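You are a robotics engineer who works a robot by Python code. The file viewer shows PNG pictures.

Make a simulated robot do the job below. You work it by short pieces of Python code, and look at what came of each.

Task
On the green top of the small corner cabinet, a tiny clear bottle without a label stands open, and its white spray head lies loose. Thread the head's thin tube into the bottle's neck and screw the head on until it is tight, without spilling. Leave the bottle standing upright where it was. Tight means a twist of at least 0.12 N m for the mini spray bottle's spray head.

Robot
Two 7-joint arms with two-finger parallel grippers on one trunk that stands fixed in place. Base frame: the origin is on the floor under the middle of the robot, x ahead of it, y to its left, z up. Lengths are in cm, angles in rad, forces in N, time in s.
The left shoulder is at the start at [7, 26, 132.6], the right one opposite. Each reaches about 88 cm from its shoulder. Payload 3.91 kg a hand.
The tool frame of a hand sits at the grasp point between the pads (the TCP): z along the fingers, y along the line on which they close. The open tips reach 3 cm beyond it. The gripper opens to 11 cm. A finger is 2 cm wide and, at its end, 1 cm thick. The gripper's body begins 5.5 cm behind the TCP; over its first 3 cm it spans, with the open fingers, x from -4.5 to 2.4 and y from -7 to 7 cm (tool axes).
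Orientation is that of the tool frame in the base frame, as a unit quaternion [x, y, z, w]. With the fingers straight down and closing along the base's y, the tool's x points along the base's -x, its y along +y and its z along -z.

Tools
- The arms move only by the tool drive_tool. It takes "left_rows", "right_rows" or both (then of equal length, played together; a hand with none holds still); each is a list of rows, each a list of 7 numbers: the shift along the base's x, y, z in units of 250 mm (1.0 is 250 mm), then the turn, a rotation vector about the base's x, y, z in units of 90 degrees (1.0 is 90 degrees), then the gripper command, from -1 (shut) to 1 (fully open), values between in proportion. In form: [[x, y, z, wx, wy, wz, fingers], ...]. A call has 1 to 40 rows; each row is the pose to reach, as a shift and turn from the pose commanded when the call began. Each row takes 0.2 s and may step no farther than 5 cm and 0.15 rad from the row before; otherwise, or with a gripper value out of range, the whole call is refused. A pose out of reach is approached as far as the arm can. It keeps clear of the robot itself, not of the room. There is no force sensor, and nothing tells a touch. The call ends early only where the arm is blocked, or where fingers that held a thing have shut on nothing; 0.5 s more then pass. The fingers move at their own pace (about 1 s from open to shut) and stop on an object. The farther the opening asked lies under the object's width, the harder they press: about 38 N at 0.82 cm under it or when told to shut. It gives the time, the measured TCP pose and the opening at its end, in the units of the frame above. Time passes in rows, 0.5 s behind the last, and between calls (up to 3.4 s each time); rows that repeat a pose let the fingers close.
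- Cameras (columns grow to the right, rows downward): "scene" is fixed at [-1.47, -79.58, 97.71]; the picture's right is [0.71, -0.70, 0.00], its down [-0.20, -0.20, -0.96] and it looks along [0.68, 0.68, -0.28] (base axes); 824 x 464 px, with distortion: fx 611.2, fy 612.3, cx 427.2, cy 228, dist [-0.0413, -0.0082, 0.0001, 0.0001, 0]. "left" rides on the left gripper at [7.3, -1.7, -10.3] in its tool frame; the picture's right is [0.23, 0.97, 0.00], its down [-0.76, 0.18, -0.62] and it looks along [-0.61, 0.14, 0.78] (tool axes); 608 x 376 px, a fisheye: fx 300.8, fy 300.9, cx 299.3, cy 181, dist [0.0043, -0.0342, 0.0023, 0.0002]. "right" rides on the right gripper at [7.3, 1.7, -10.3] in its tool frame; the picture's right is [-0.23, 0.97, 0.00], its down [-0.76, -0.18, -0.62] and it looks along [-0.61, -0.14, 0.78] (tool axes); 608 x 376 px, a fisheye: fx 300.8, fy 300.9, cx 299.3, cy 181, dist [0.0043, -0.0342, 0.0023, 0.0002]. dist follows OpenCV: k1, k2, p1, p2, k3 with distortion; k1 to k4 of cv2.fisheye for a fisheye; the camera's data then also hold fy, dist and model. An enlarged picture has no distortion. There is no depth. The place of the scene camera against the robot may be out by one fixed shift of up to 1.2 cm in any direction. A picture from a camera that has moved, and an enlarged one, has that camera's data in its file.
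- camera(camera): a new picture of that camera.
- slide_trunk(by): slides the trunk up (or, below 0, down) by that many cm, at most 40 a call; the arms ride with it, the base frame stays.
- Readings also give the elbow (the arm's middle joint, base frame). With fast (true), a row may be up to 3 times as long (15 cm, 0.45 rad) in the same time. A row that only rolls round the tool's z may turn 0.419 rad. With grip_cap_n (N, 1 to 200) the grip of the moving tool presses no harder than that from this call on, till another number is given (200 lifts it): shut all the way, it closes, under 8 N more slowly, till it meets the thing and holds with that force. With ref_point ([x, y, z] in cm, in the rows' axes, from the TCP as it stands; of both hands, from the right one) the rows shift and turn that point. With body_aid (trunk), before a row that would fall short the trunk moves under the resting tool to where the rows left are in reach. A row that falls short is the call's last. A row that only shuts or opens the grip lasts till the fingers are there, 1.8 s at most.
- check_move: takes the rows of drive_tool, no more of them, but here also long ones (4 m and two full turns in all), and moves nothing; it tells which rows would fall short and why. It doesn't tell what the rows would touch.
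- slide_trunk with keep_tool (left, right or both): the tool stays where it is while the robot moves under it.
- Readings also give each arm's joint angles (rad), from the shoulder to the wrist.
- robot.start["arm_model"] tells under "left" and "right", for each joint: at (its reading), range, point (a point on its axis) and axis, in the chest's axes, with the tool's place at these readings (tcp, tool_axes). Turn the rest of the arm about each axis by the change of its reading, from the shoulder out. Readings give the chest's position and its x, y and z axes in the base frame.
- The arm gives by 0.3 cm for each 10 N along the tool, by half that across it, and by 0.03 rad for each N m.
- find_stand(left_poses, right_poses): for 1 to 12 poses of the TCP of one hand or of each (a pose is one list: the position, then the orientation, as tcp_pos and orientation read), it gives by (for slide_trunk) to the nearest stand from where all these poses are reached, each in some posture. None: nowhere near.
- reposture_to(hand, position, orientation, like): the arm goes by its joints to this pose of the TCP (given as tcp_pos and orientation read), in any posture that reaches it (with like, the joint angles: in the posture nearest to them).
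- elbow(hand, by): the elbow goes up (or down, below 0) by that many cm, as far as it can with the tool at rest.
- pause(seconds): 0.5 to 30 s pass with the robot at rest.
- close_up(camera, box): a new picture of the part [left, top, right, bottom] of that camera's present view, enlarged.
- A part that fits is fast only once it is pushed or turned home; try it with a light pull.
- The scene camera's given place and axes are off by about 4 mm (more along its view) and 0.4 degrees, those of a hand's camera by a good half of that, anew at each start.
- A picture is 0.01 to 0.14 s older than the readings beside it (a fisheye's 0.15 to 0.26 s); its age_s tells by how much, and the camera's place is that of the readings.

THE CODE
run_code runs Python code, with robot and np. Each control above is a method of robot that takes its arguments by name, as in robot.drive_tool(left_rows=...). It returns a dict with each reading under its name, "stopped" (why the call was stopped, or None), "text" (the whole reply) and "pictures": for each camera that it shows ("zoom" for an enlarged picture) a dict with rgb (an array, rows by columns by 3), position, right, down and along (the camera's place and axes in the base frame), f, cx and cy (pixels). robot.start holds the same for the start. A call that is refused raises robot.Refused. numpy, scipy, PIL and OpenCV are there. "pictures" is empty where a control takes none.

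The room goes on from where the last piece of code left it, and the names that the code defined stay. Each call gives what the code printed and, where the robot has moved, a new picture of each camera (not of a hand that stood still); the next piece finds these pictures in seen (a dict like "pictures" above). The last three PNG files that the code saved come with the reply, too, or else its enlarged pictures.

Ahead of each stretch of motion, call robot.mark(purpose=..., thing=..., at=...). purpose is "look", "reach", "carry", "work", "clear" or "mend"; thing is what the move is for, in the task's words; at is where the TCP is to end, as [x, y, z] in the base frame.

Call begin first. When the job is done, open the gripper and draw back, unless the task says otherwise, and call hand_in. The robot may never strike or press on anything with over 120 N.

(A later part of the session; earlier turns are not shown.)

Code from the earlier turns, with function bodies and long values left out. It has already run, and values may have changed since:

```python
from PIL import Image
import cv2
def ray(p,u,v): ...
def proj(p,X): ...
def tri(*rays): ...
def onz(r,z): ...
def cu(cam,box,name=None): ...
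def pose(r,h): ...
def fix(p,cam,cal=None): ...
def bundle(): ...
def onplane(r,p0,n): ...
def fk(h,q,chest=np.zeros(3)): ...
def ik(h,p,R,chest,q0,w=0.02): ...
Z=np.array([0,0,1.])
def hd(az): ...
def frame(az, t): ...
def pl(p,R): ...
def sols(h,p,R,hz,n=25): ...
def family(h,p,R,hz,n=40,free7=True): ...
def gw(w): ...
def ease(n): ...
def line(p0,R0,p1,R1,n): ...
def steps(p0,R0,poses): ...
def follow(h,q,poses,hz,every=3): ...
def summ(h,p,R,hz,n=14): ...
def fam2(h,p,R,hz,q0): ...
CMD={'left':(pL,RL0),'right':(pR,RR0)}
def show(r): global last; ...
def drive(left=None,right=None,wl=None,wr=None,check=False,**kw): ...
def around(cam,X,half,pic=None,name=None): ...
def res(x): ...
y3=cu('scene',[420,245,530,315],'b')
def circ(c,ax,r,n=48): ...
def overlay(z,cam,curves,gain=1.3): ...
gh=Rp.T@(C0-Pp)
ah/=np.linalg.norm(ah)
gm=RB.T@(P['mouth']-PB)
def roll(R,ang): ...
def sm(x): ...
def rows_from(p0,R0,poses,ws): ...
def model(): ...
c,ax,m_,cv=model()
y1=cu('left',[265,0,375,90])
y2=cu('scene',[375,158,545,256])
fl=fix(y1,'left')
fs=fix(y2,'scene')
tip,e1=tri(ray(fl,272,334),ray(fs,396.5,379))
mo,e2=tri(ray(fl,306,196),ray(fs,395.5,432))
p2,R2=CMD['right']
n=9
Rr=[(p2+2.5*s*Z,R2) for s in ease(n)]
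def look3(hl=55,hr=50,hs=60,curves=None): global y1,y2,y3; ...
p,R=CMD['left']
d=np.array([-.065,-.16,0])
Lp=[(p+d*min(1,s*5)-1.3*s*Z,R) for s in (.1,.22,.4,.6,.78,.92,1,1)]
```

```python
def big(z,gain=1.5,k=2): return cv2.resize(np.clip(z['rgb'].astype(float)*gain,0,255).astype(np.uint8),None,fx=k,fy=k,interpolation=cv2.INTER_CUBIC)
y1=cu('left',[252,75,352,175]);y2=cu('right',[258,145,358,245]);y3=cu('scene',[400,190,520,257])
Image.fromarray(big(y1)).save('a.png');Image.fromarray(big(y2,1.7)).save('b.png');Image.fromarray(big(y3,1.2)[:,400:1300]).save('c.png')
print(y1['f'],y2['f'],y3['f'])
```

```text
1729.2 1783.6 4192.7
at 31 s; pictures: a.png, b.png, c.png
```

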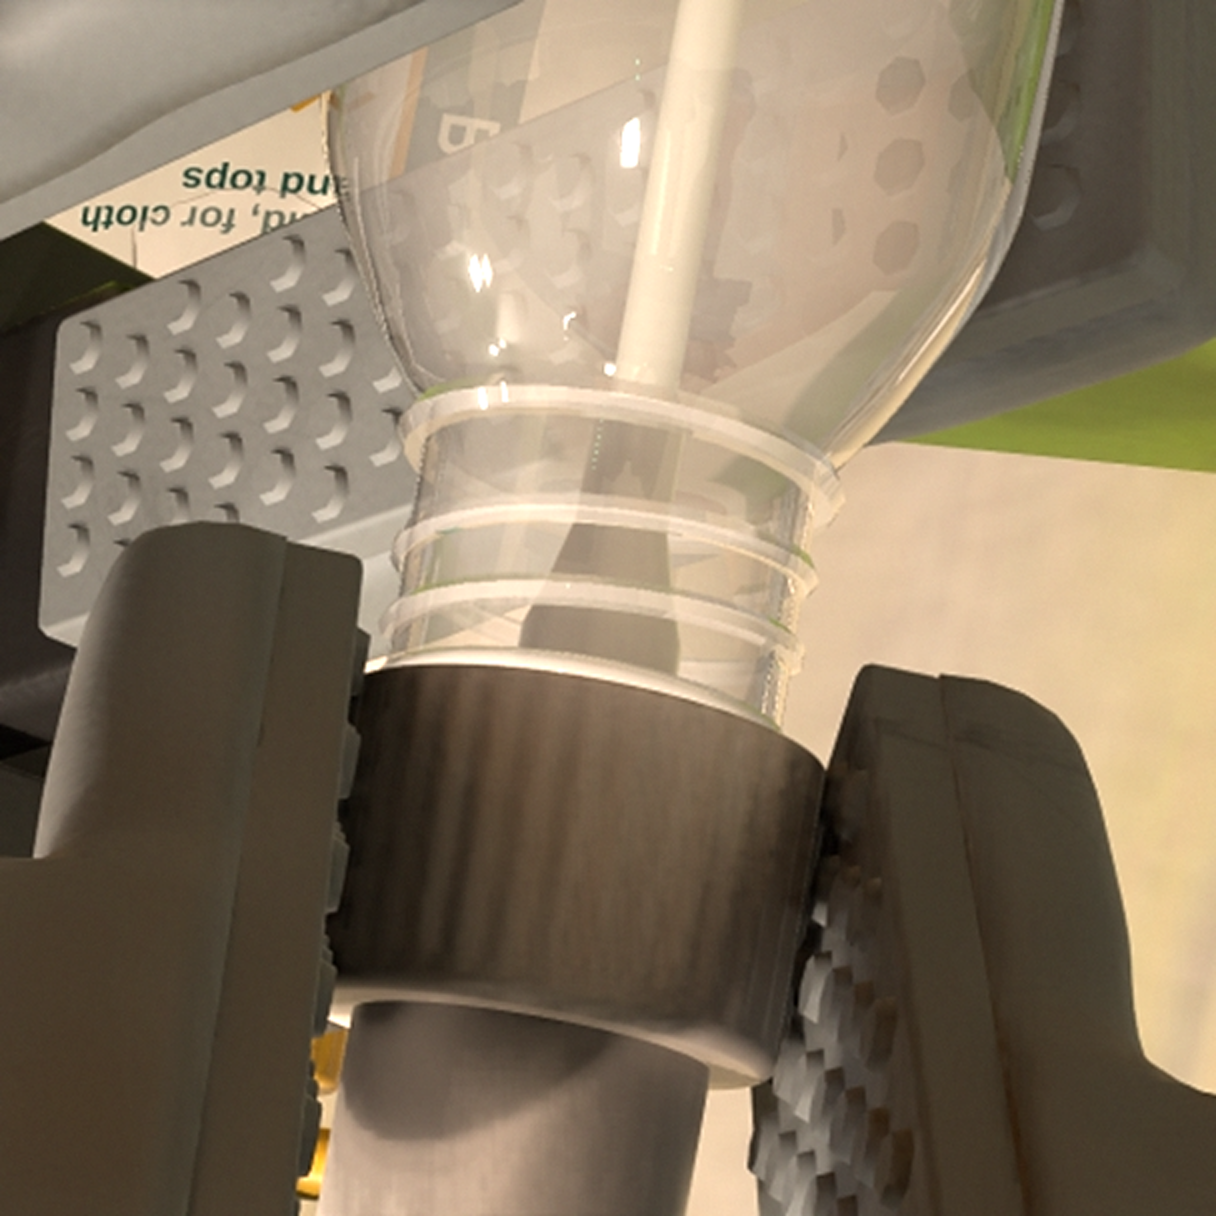

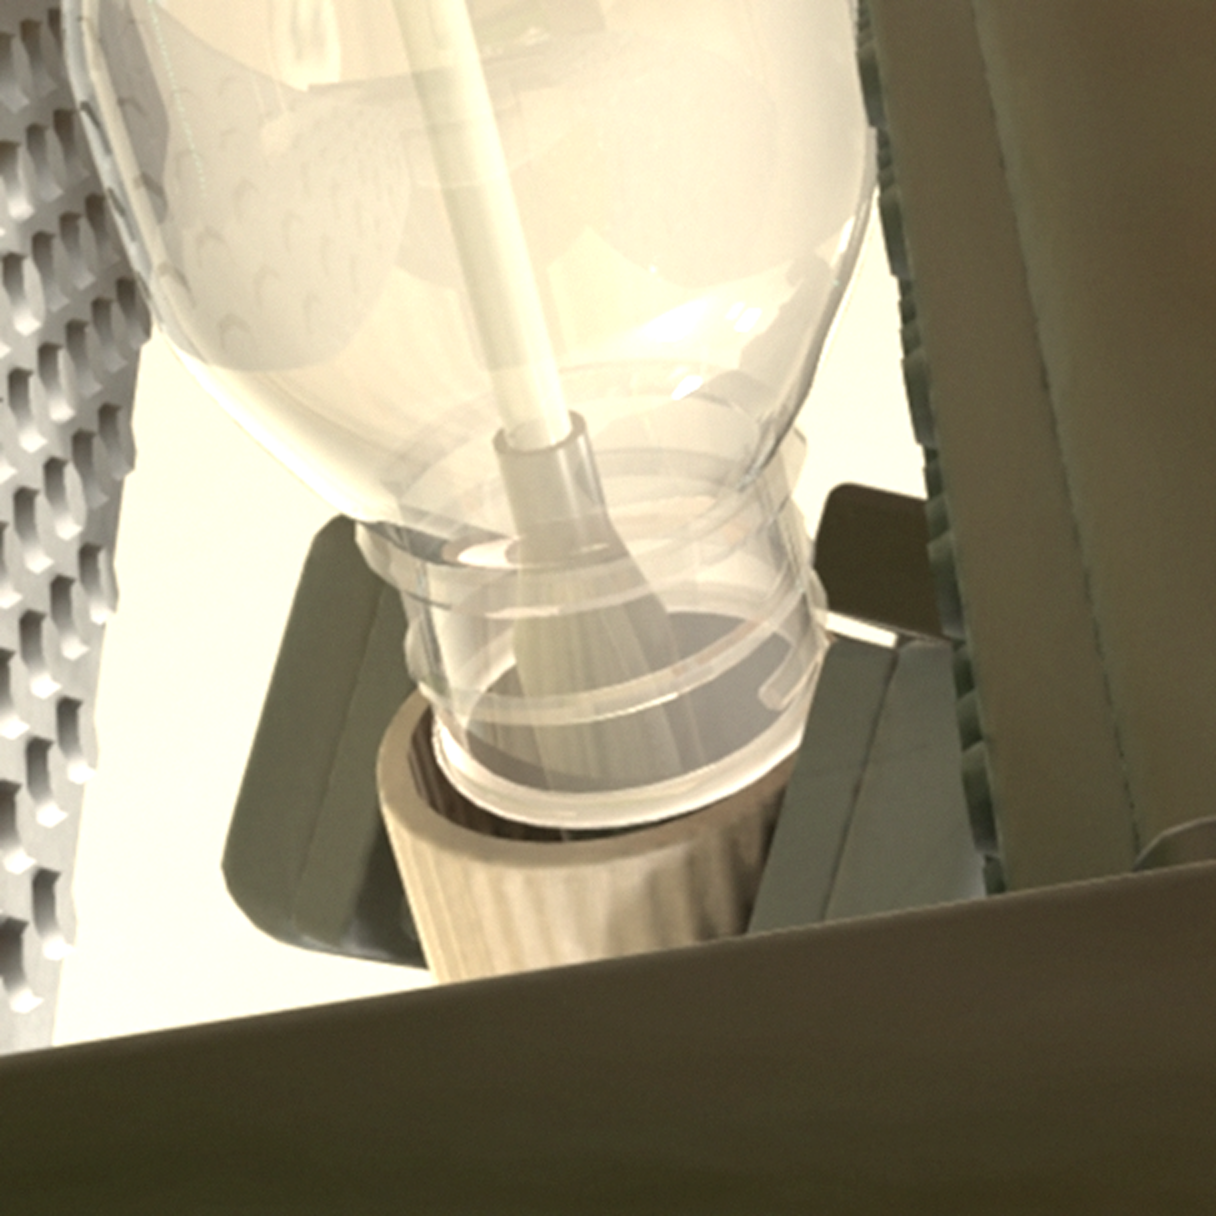

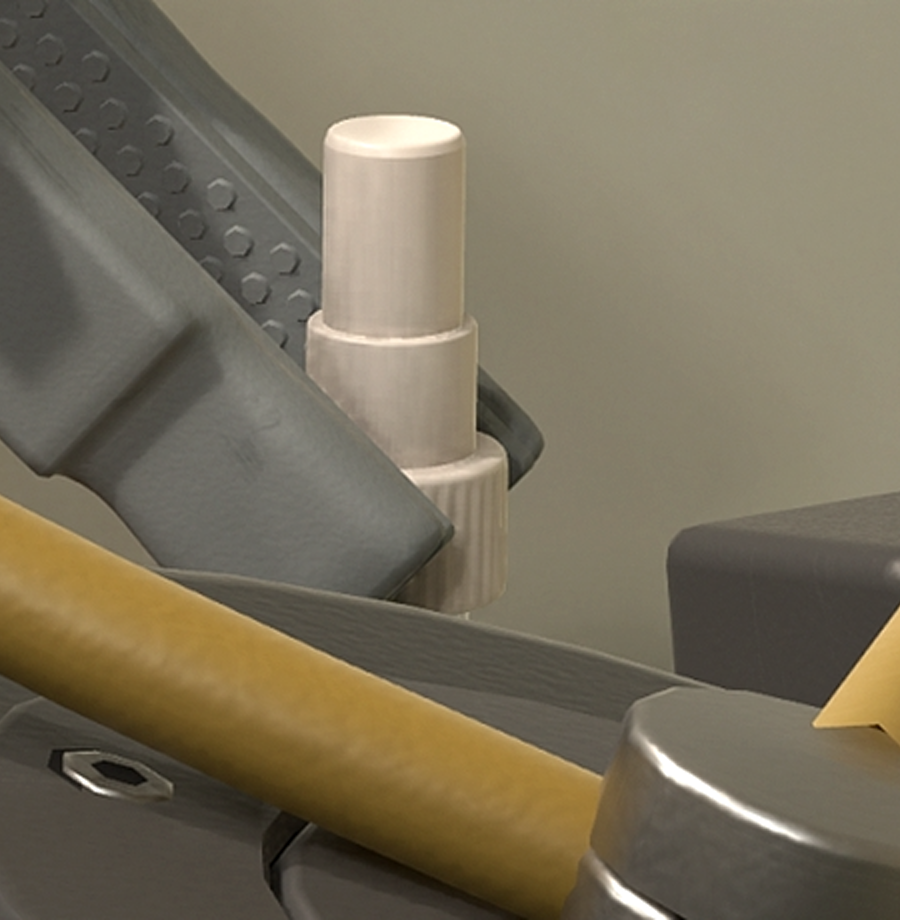

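```python
p,R=CMD['left'];d=np.array([-.10,.085,0])
Lp=[(p+d*s+h_*Z,R) for s,h_ in ((0,.25),(.2,.4),(.6,.4),(1,.4),(1,.4))]
robot.mark(purpose='work',thing="spray head onto the bottle's neck",at=Lp[-1][0].tolist())
r=drive(Lp,None,0)
def look2(k=1.5,bl=[252,75,352,175],br=[258,145,358,245],bs=[400,190,520,257]):
    global y1,y2,y3
    y1=cu('left',bl);y2=cu('right',br);y3=cu('scene',bs)
    Image.fromarray(np.hstack([big(y1,1.5,k),big(y2,1.6,k)])).save('a.png');Image.fromarray(big(y3,1.2)[:,400:1300]).save('c.png')
look2()
```

```text
t 32.0 stopped None chest [-0.07, -0.17, 92.9]
left [52.22, -28.38, 77.77] [0.491, 0.772, -0.217, 0.341] w 2.02 q [1.367, -0.316, -1.117, 1.218, -1.091, -0.553, 1.581] elb [41.67, 11.6, 86.74]
right [52.5, -31.65, 72.5] [-0.468, 0.607, 0.392, 0.51] w 3.08 q [0.775, 1.183, -0.92, 1.693, -0.496, 0.77, 0.963] elb [20.06, -60.1, 82.47]
["left joints allow a turn about the tool's z of: [3.84, -1.222]"]
left err [ 0.078 -0.061  0.154] [-0.002 -0.001  0.001]
right err [-0.041  0.062 -0.121] [-0.    -0.001  0.003]
at 32 s; pictures: scene, a.png, c.png
```

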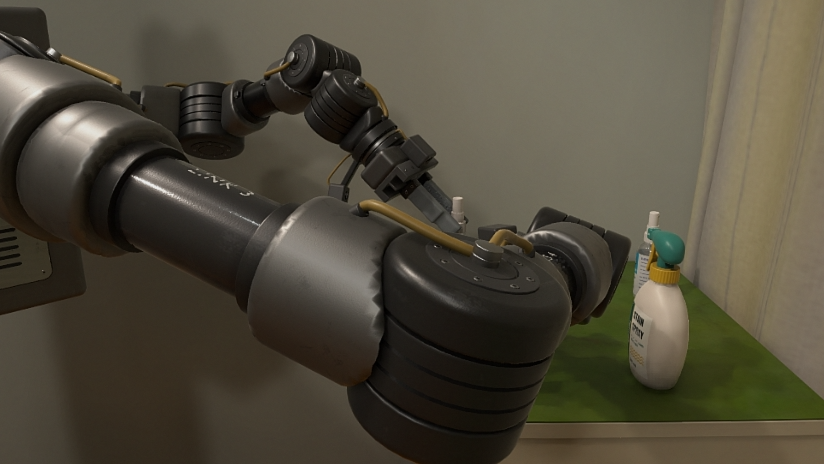

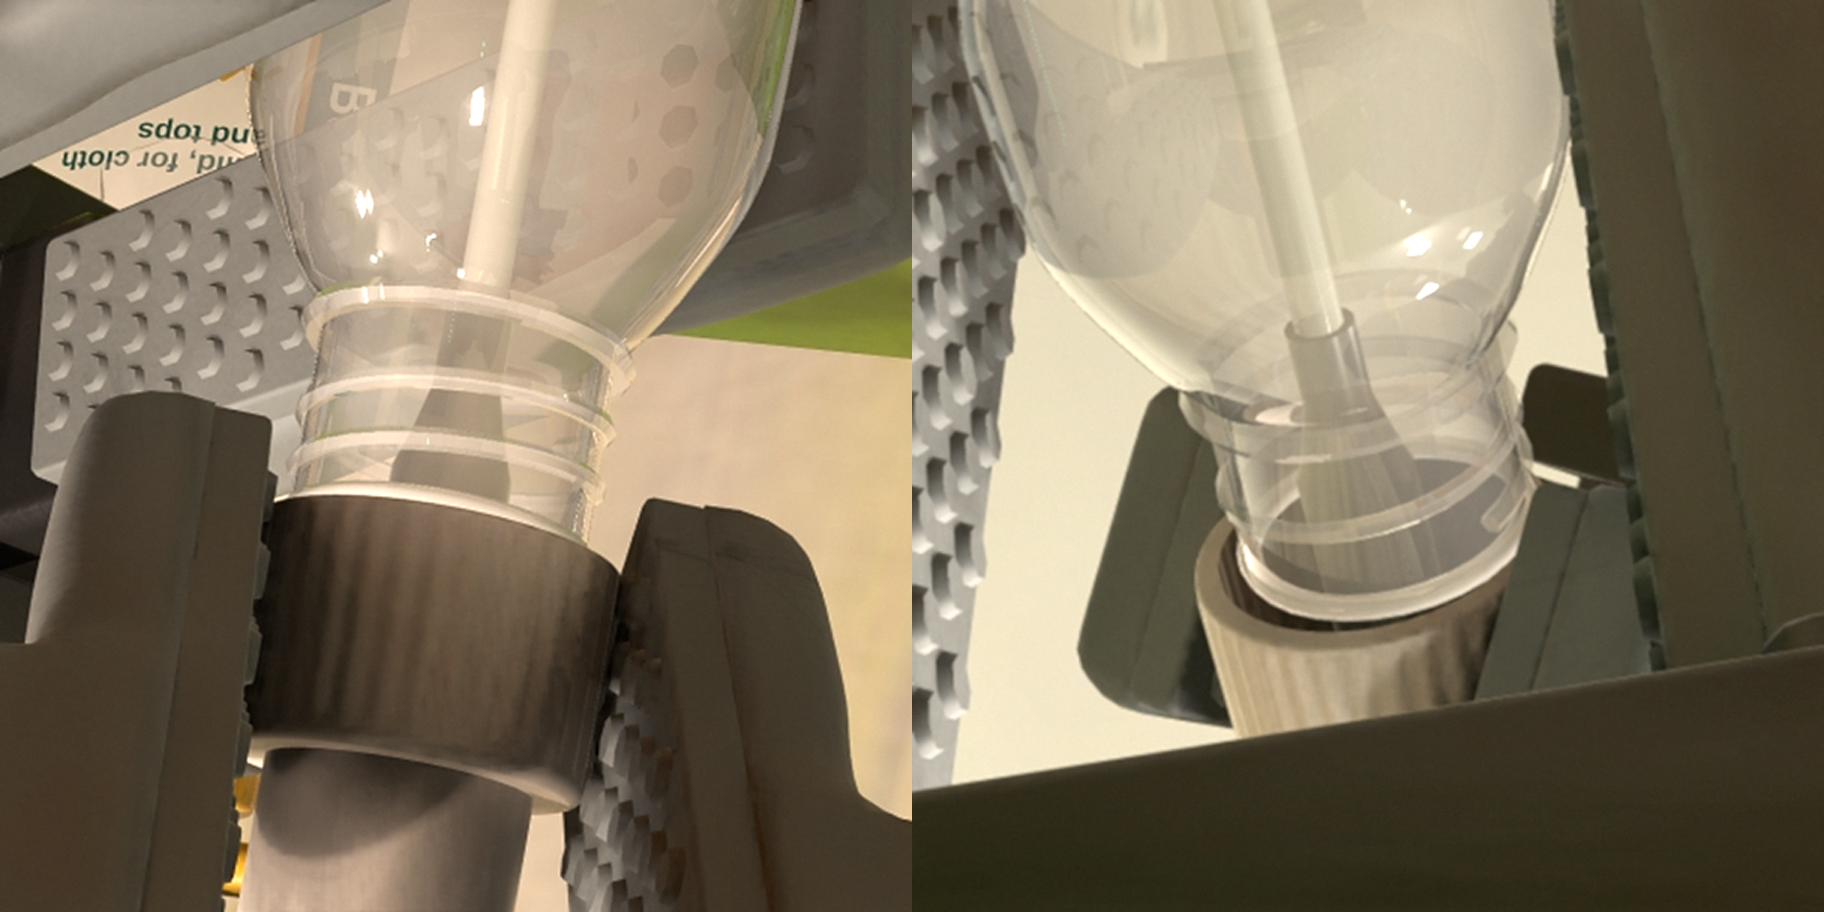

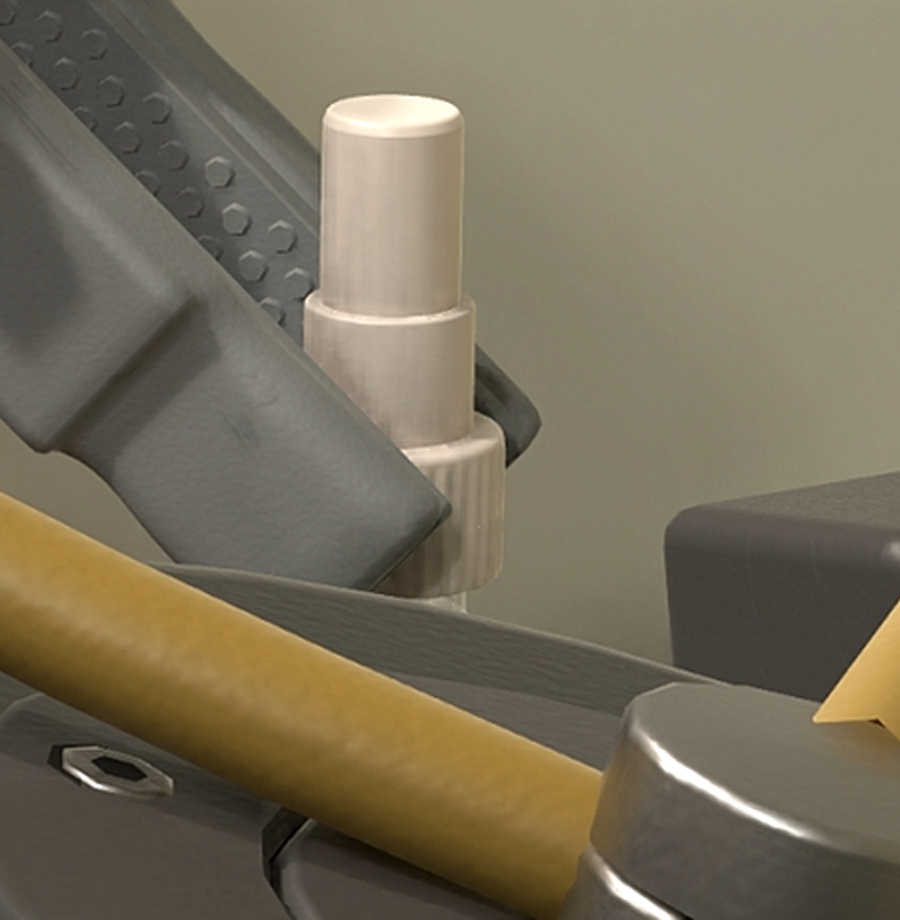

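```python
p,R=CMD['left']
Lp=[(p+h_*Z,R) for h_ in (.2,.35,.35)]
robot.mark(purpose='mend',thing="spray head onto the bottle's neck",at=Lp[-1][0].tolist())
r=drive(Lp,None,0)
look2()
```

```text
t 32.7 stopped None chest [-0.08, -0.17, 92.9]
left [52.19, -28.32, 77.72] [0.491, 0.773, -0.215, 0.339] w 2.02 q [1.37, -0.318, -1.115, 1.218, -1.1, -0.553, 1.587] elb [41.43, 11.52, 87.01]
right [52.6, -31.68, 72.54] [-0.467, 0.607, 0.392, 0.51] w 3.08 q [0.773, 1.183, -0.918, 1.691, -0.492, 0.771, 0.967] elb [20.06, -60.1, 82.47]
["left joints allow a turn about the tool's z of: [3.84, -1.222]"]
left err [ 0.048 -0.001 -0.246] [0.003 0.001 0.003]
right err [ 0.059  0.032 -0.081] [ 0.001 -0.001  0.002]
at 33 s; pictures: scene, a.png, c.png
```

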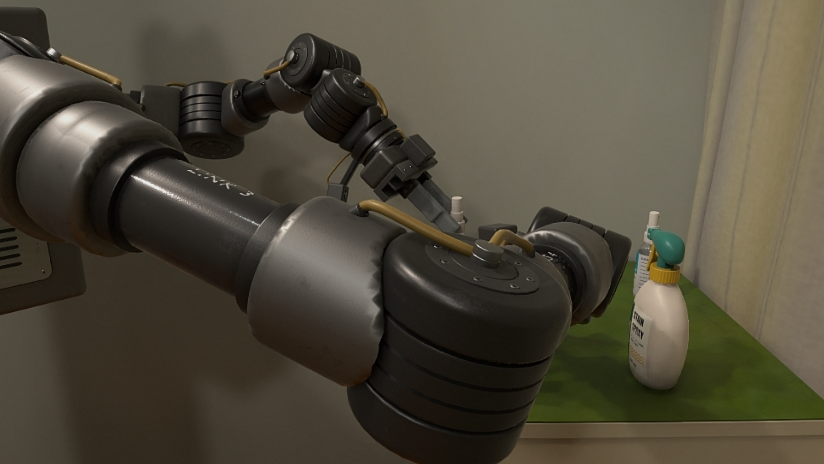

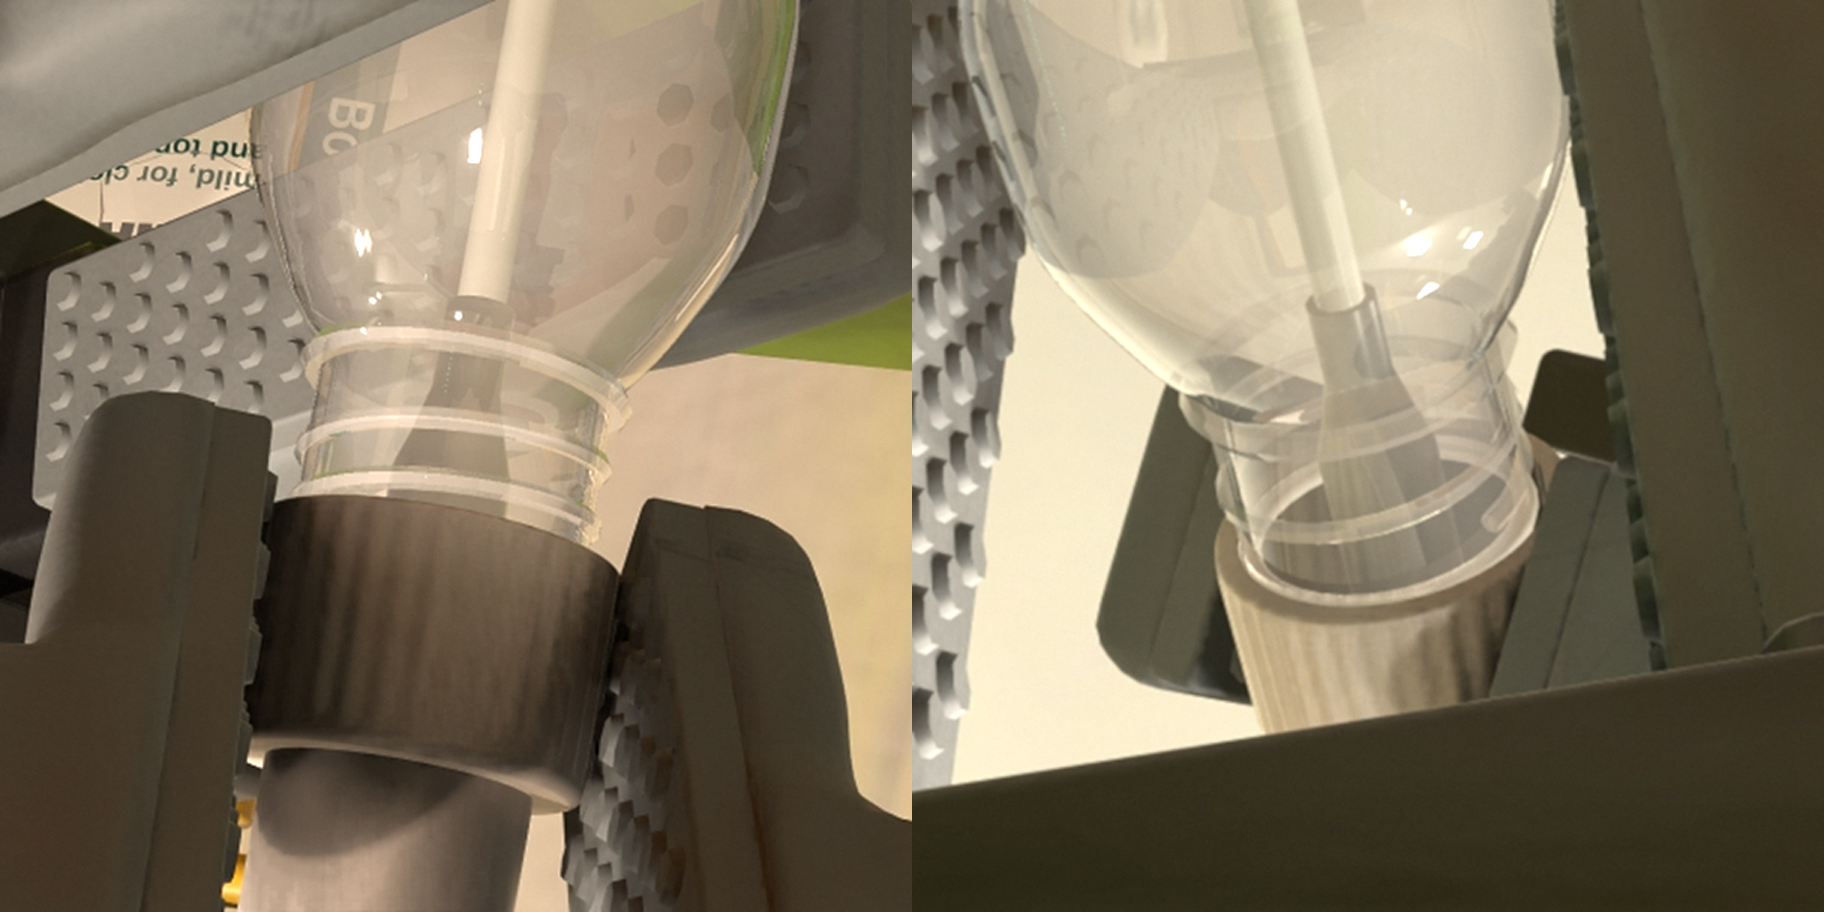

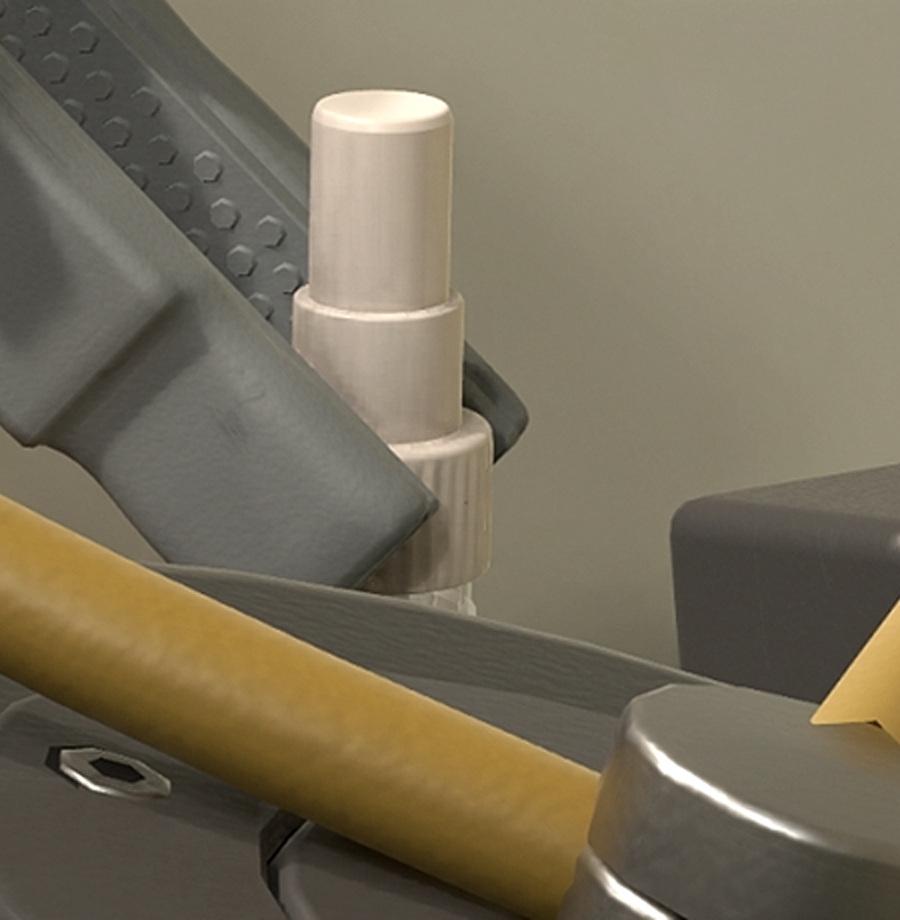

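```python
p,R=CMD['left']
Lp=[(p-h_*Z,R) for h_ in (.12,.25,.35,.35,.35)]
robot.mark(purpose='work',thing="spray head onto the bottle's neck",at=Lp[-1][0].tolist())
r=drive(Lp,None,0)
look2()
```

```text
t 33.8 stopped None chest [-0.08, -0.17, 92.9]
left [52.04, -28.29, 77.72] [0.491, 0.772, -0.216, 0.341] w 2.02 q [1.365, -0.316, -1.117, 1.223, -1.094, -0.557, 1.585] elb [41.68, 11.5, 86.7]
right [52.6, -31.63, 72.48] [-0.467, 0.608, 0.393, 0.508] w 3.08 q [0.773, 1.183, -0.92, 1.691, -0.496, 0.771, 0.967] elb [20.06, -60.1, 82.47]
["left joints allow a turn about the tool's z of: [3.84, -1.222]"]
left err [-0.102  0.029  0.104] [-0.001 -0.002  0.002]
right err [ 0.059  0.082 -0.141] [-0.001  0.004  0.004]
at 34 s; pictures: scene, a.png, c.png
```

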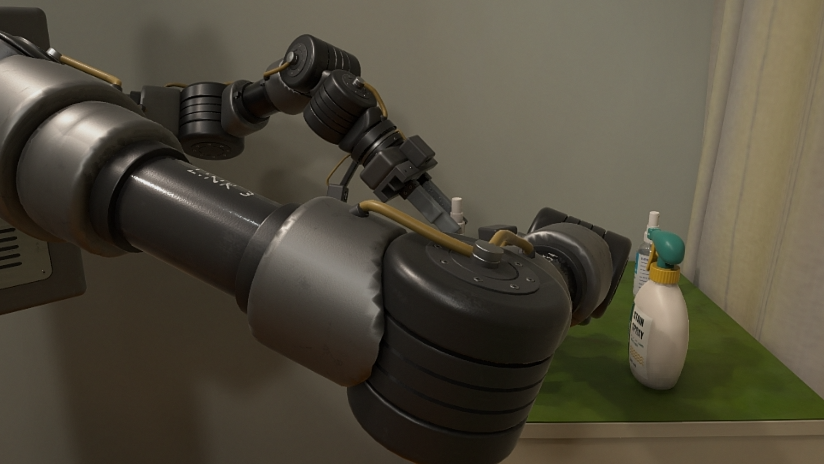

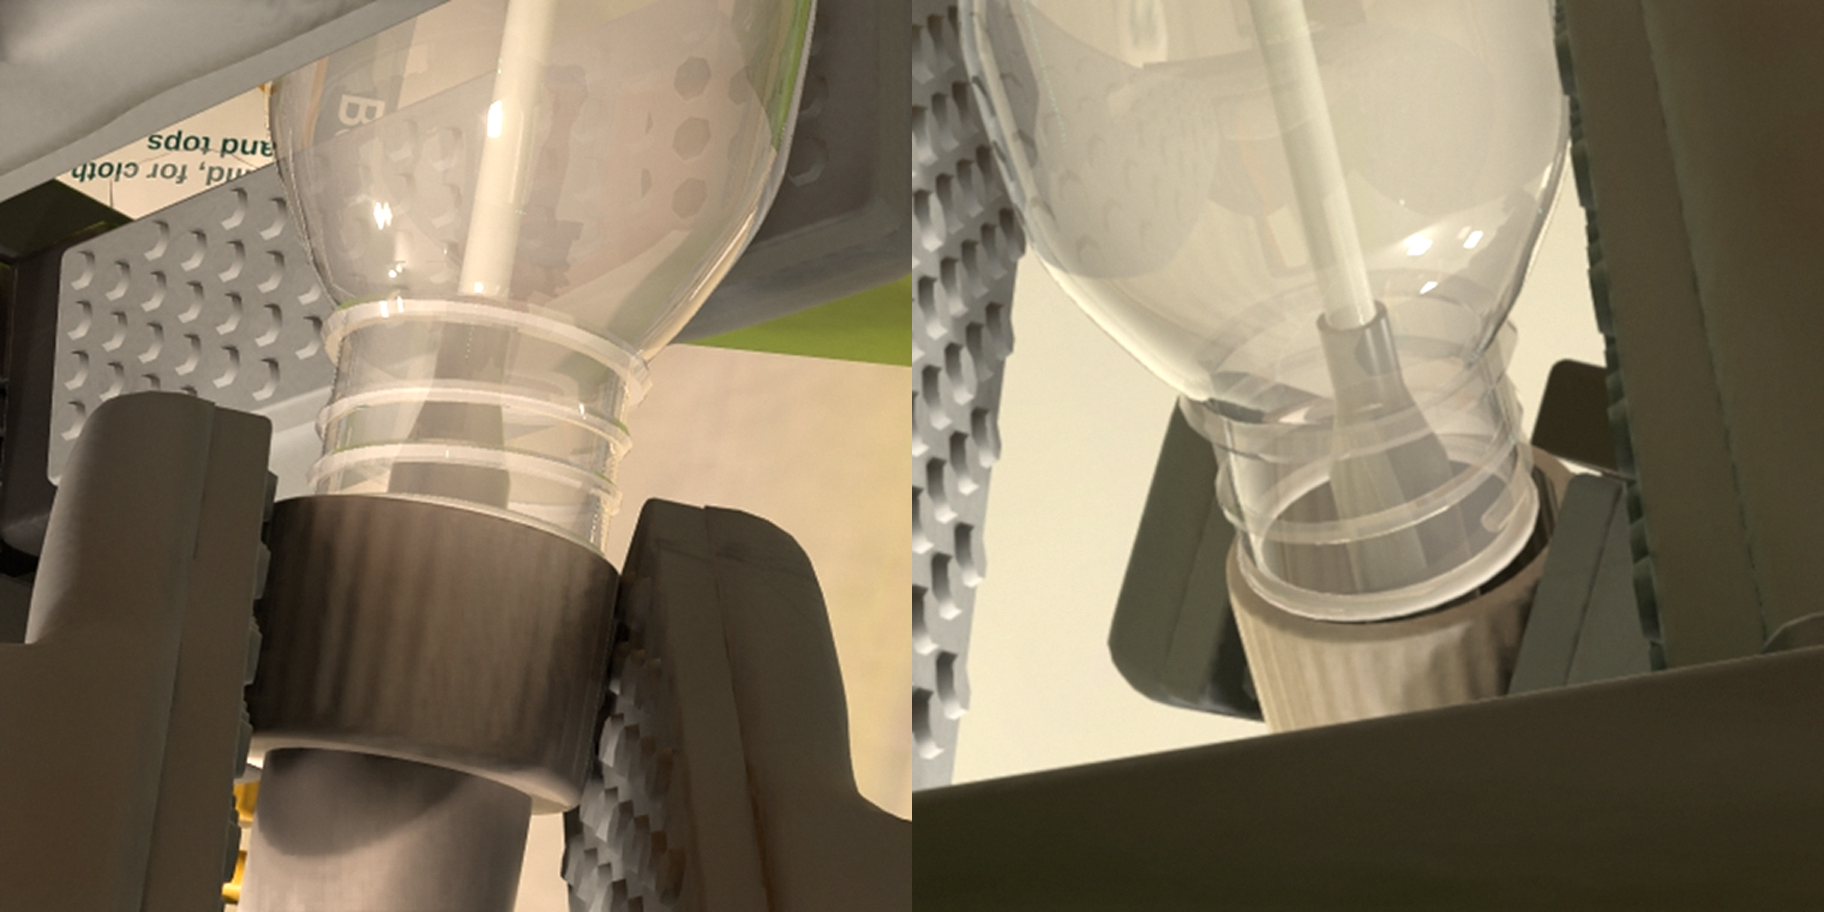

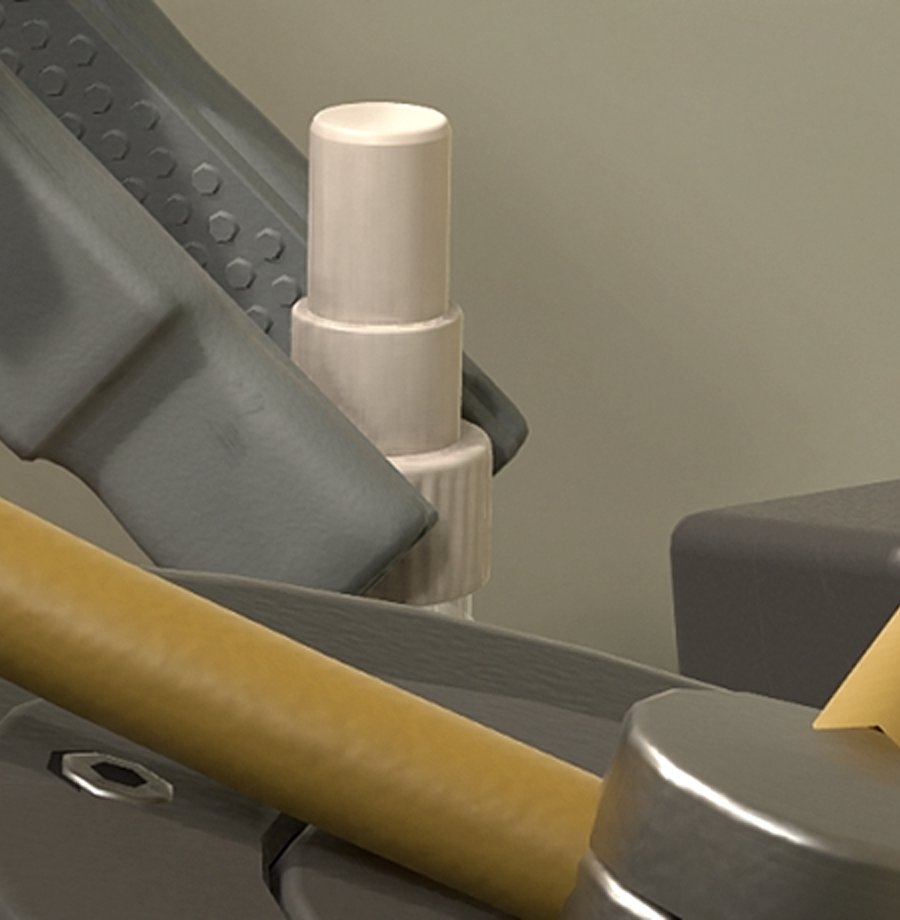

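```python
p,R=CMD['left'];d=np.array([.07,-.015,0])
Lp=[(p+d*s+h_*Z,R) for s,h_ in ((.5,.1),(1,.2),(1,.24),(1,.24),(1,.24),(1,.24))]
robot.mark(purpose='mend',thing="spray head onto the bottle's neck",at=Lp[-1][0].tolist())
r=drive(Lp,None,0)
look2()
```

```text
t 35.1 stopped None chest [-0.07, -0.17, 92.9]
left [52.2, -28.24, 77.85] [0.491, 0.773, -0.216, 0.339] w 2.02 q [1.368, -0.319, -1.115, 1.218, -1.098, -0.555, 1.587] elb [41.55, 11.36, 87.22]
right [52.47, -31.69, 72.54] [-0.467, 0.607, 0.392, 0.51] w 3.08 q [0.773, 1.183, -0.918, 1.691, -0.494, 0.771, 0.967] elb [20.06, -60.1, 82.47]
["left joints allow a turn about the tool's z of: [3.84, -1.222]"]
left err [-0.012  0.094 -0.006] [0.001 0.002 0.002]
right err [-0.071  0.022 -0.081] [ 0.001 -0.001  0.002]
at 35 s; pictures: scene, a.png, c.png
```

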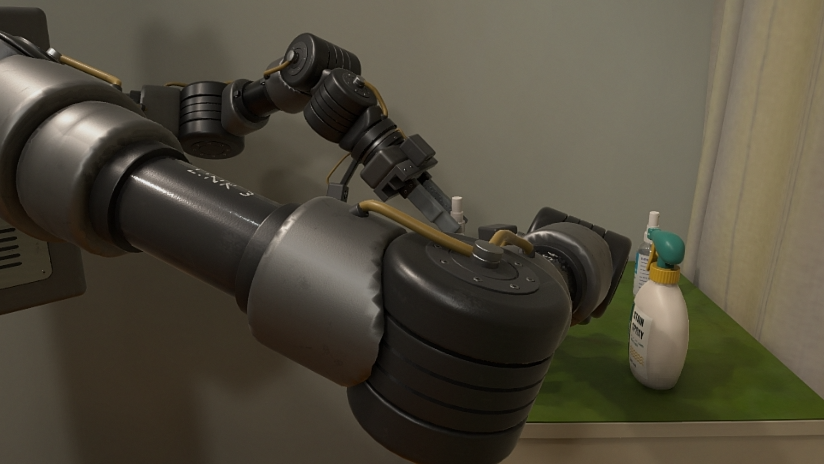

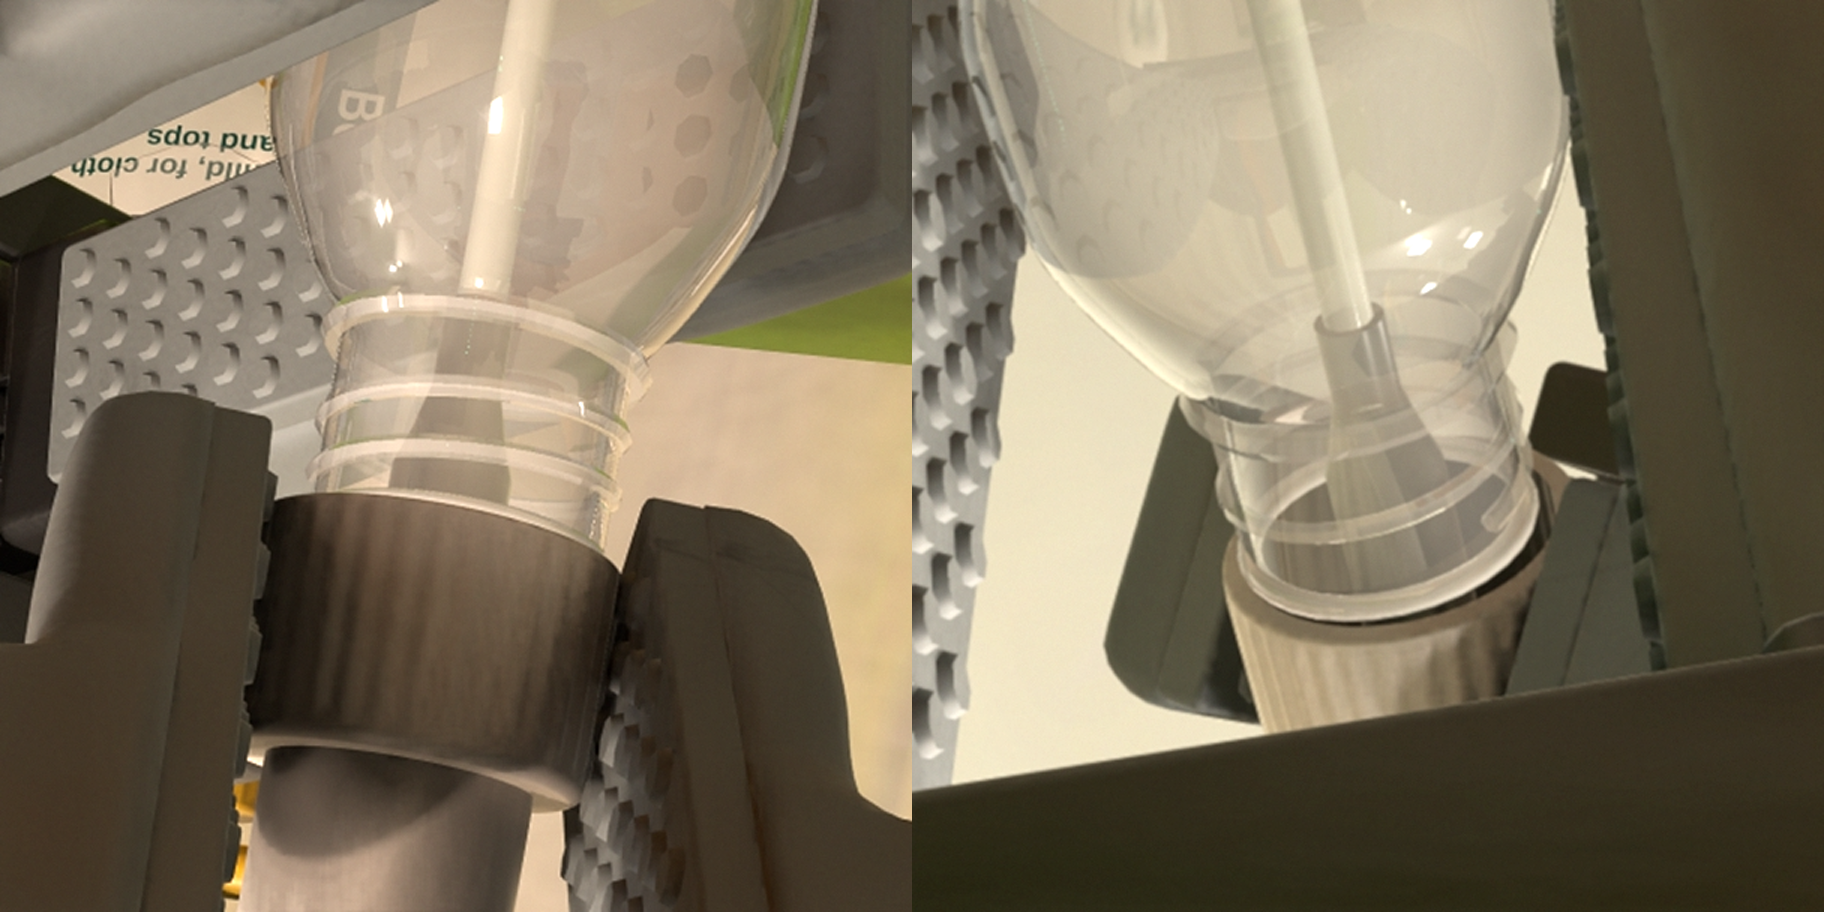

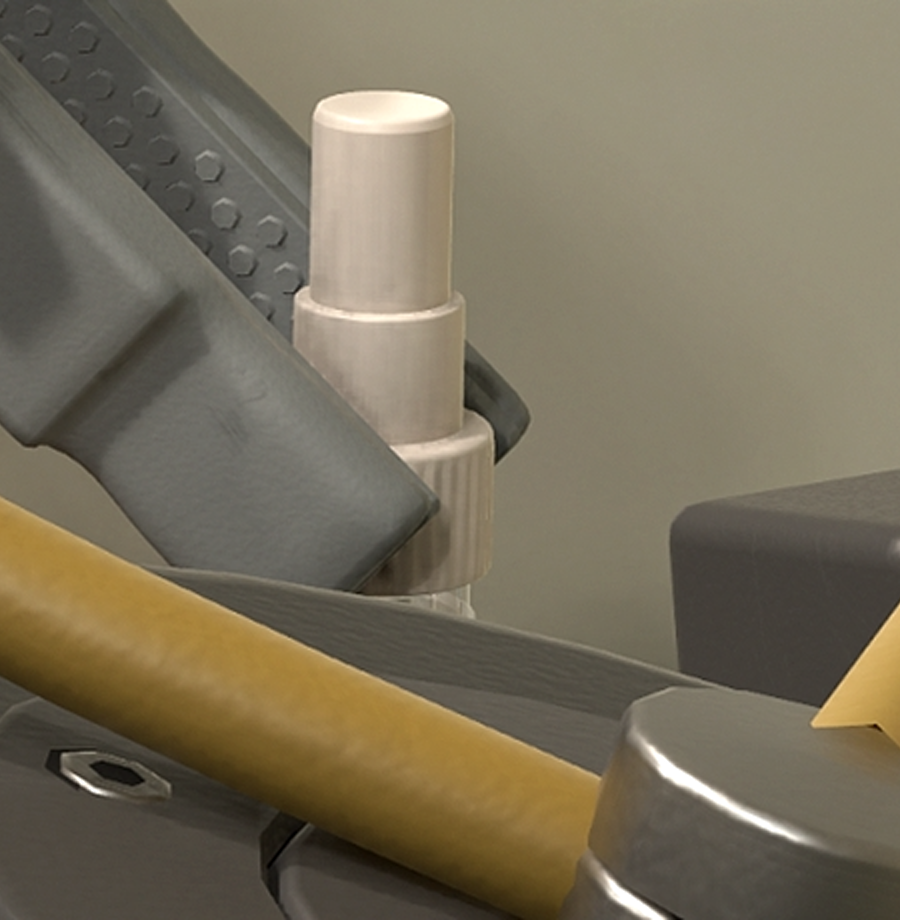

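```python
p,R=CMD['left']
Lp=[(p+h_*Z,R) for h_ in (.12,.22,.22,.22,.22)]
robot.mark(purpose='mend',thing="spray head onto the bottle's neck",at=Lp[-1][0].tolist())
r=drive(Lp,None,0)
look2()
```

```text
t 36.2 stopped None chest [-0.07, -0.17, 92.9]
left [52.23, -28.34, 78.04] [0.491, 0.773, -0.216, 0.339] w 2.02 q [1.374, -0.319, -1.11, 1.213, -1.103, -0.552, 1.587] elb [41.53, 11.56, 87.31]
right [52.47, -31.7, 72.54] [-0.467, 0.607, 0.392, 0.51] w 3.08 q [0.773, 1.183, -0.918, 1.691, -0.494, 0.771, 0.967] elb [20.06, -60.1, 82.47]
["left joints allow a turn about the tool's z of: [3.84, -1.222]"]
left err [ 0.018 -0.006 -0.036] [0.001 0.002 0.002]
right err [-0.071  0.012 -0.081] [ 0.001 -0.001  0.002]
at 36 s; pictures: scene, a.png, c.png
```

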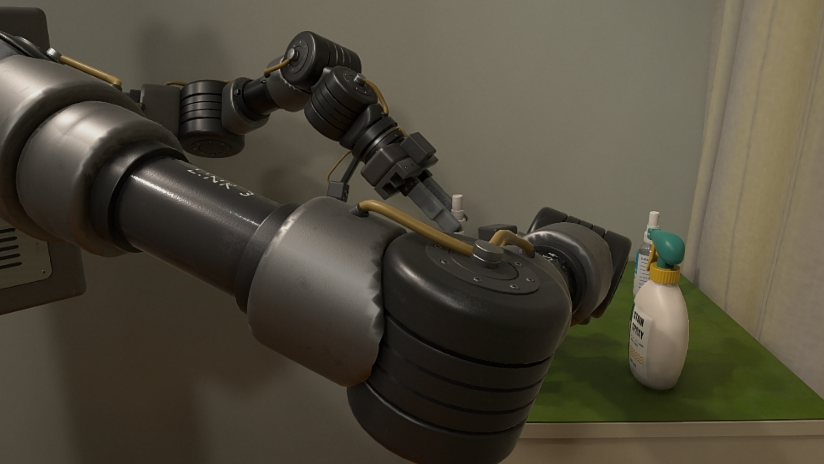

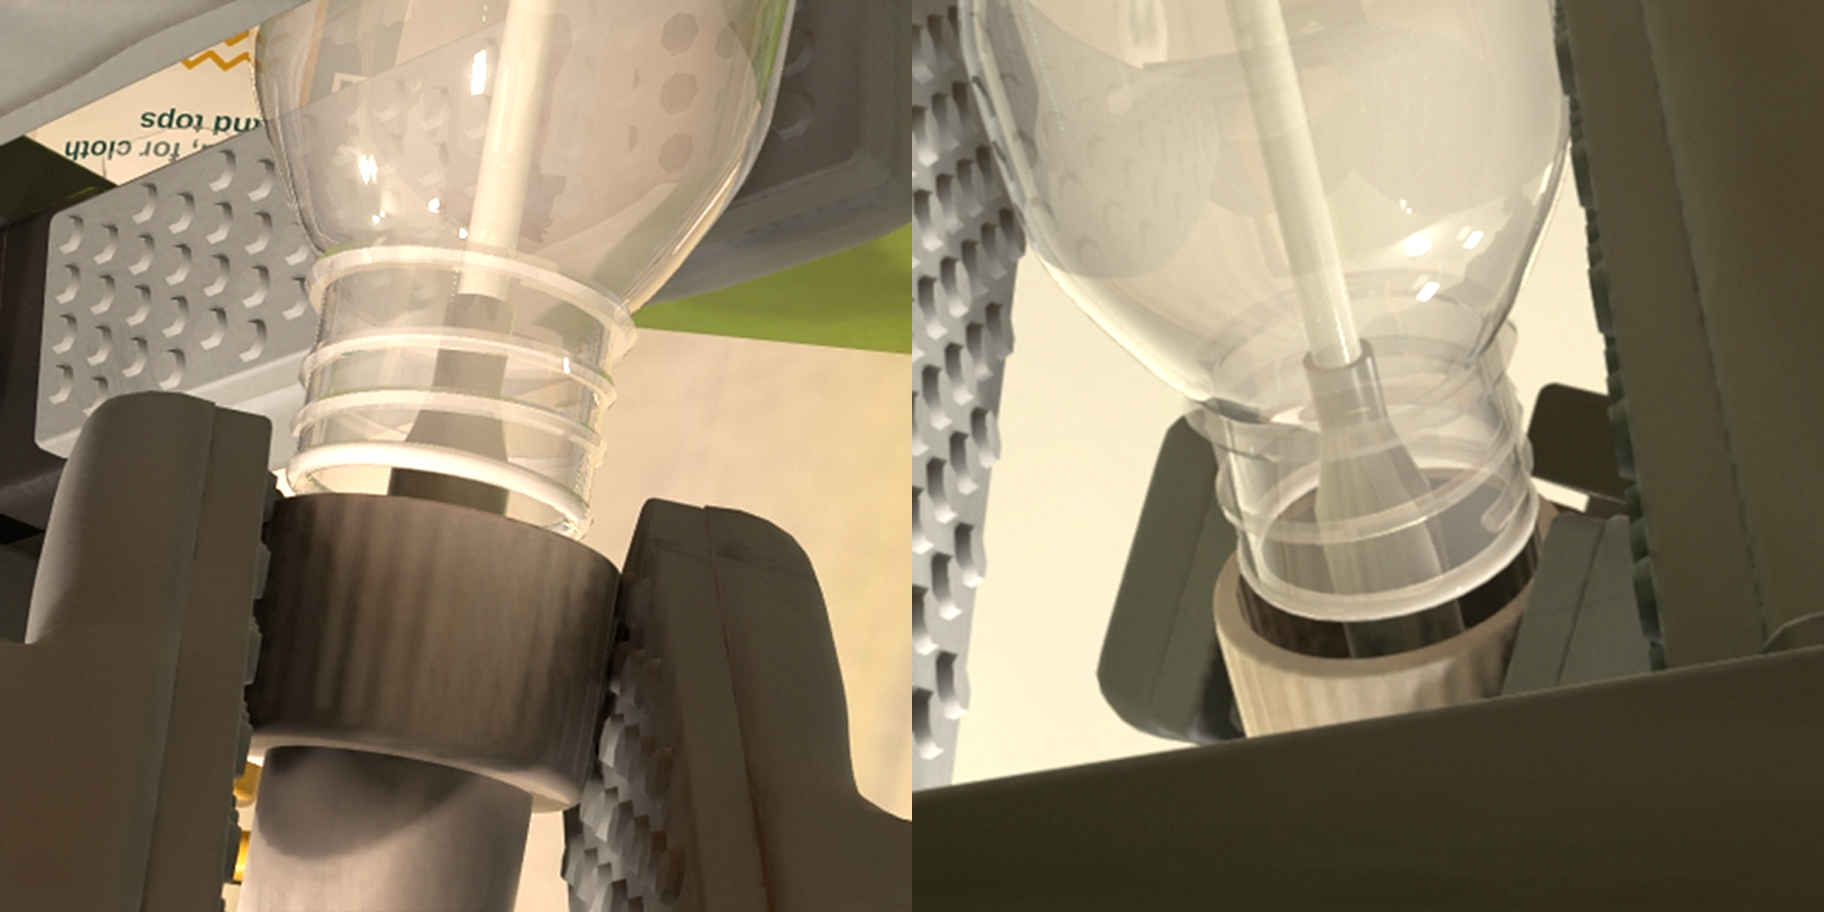

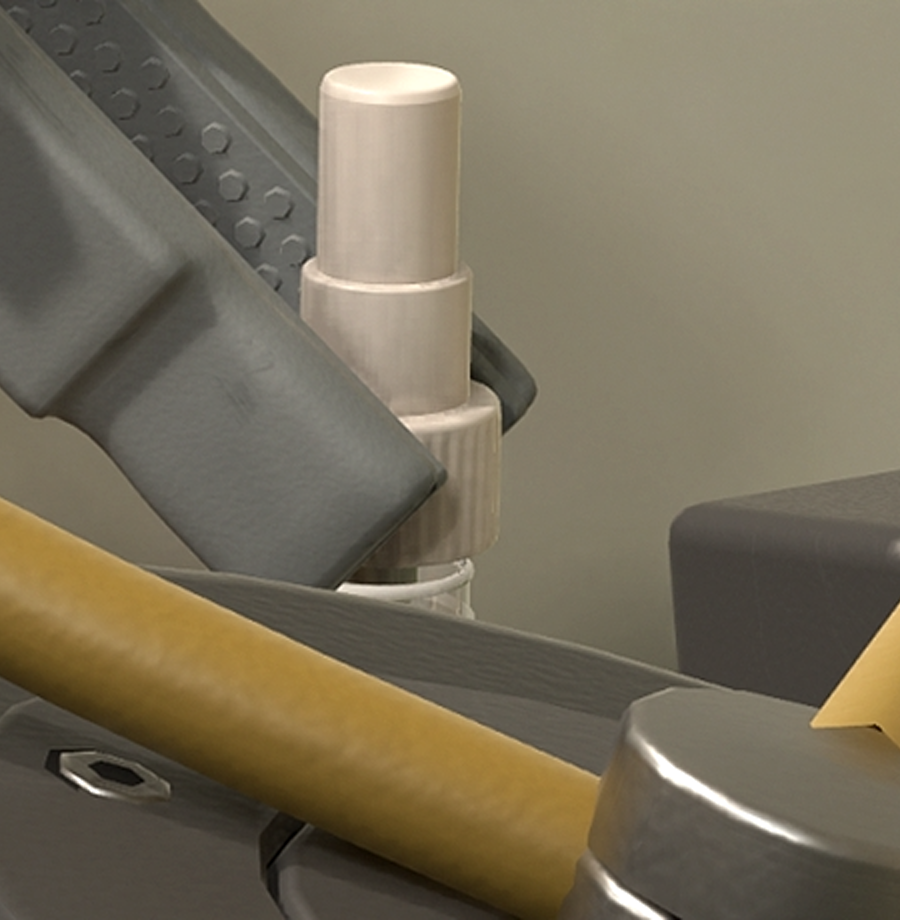

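```python
p,R=CMD['left'];d=np.array([-.025,0,0])
Lp=[(p+d-h_*Z,R) for h_ in (.1,.19,.19,.19,.19)]
robot.mark(purpose='work',thing="spray head onto the bottle's neck",at=Lp[-1][0].tolist())
r=drive(Lp,None,0)
look2()
```

```text
t 37.5 stopped None chest [-0.07, -0.17, 92.9]
left [52.16, -28.17, 77.92] [0.491, 0.773, -0.215, 0.339] w 2.02 q [1.368, -0.318, -1.114, 1.222, -1.101, -0.555, 1.587] elb [41.69, 11.61, 87.29]
right [52.47, -31.69, 72.54] [-0.467, 0.607, 0.393, 0.509] w 3.08 q [0.773, 1.183, -0.918, 1.691, -0.494, 0.771, 0.967] elb [20.06, -60.1, 82.47]
["left joints allow a turn about the tool's z of: [3.84, -1.222]"]
left err [-0.027  0.164  0.034] [0.003 0.001 0.003]
right err [-0.071  0.022 -0.081] [0.001 0.001 0.004]
at 38 s; pictures: scene, a.png, c.png
```

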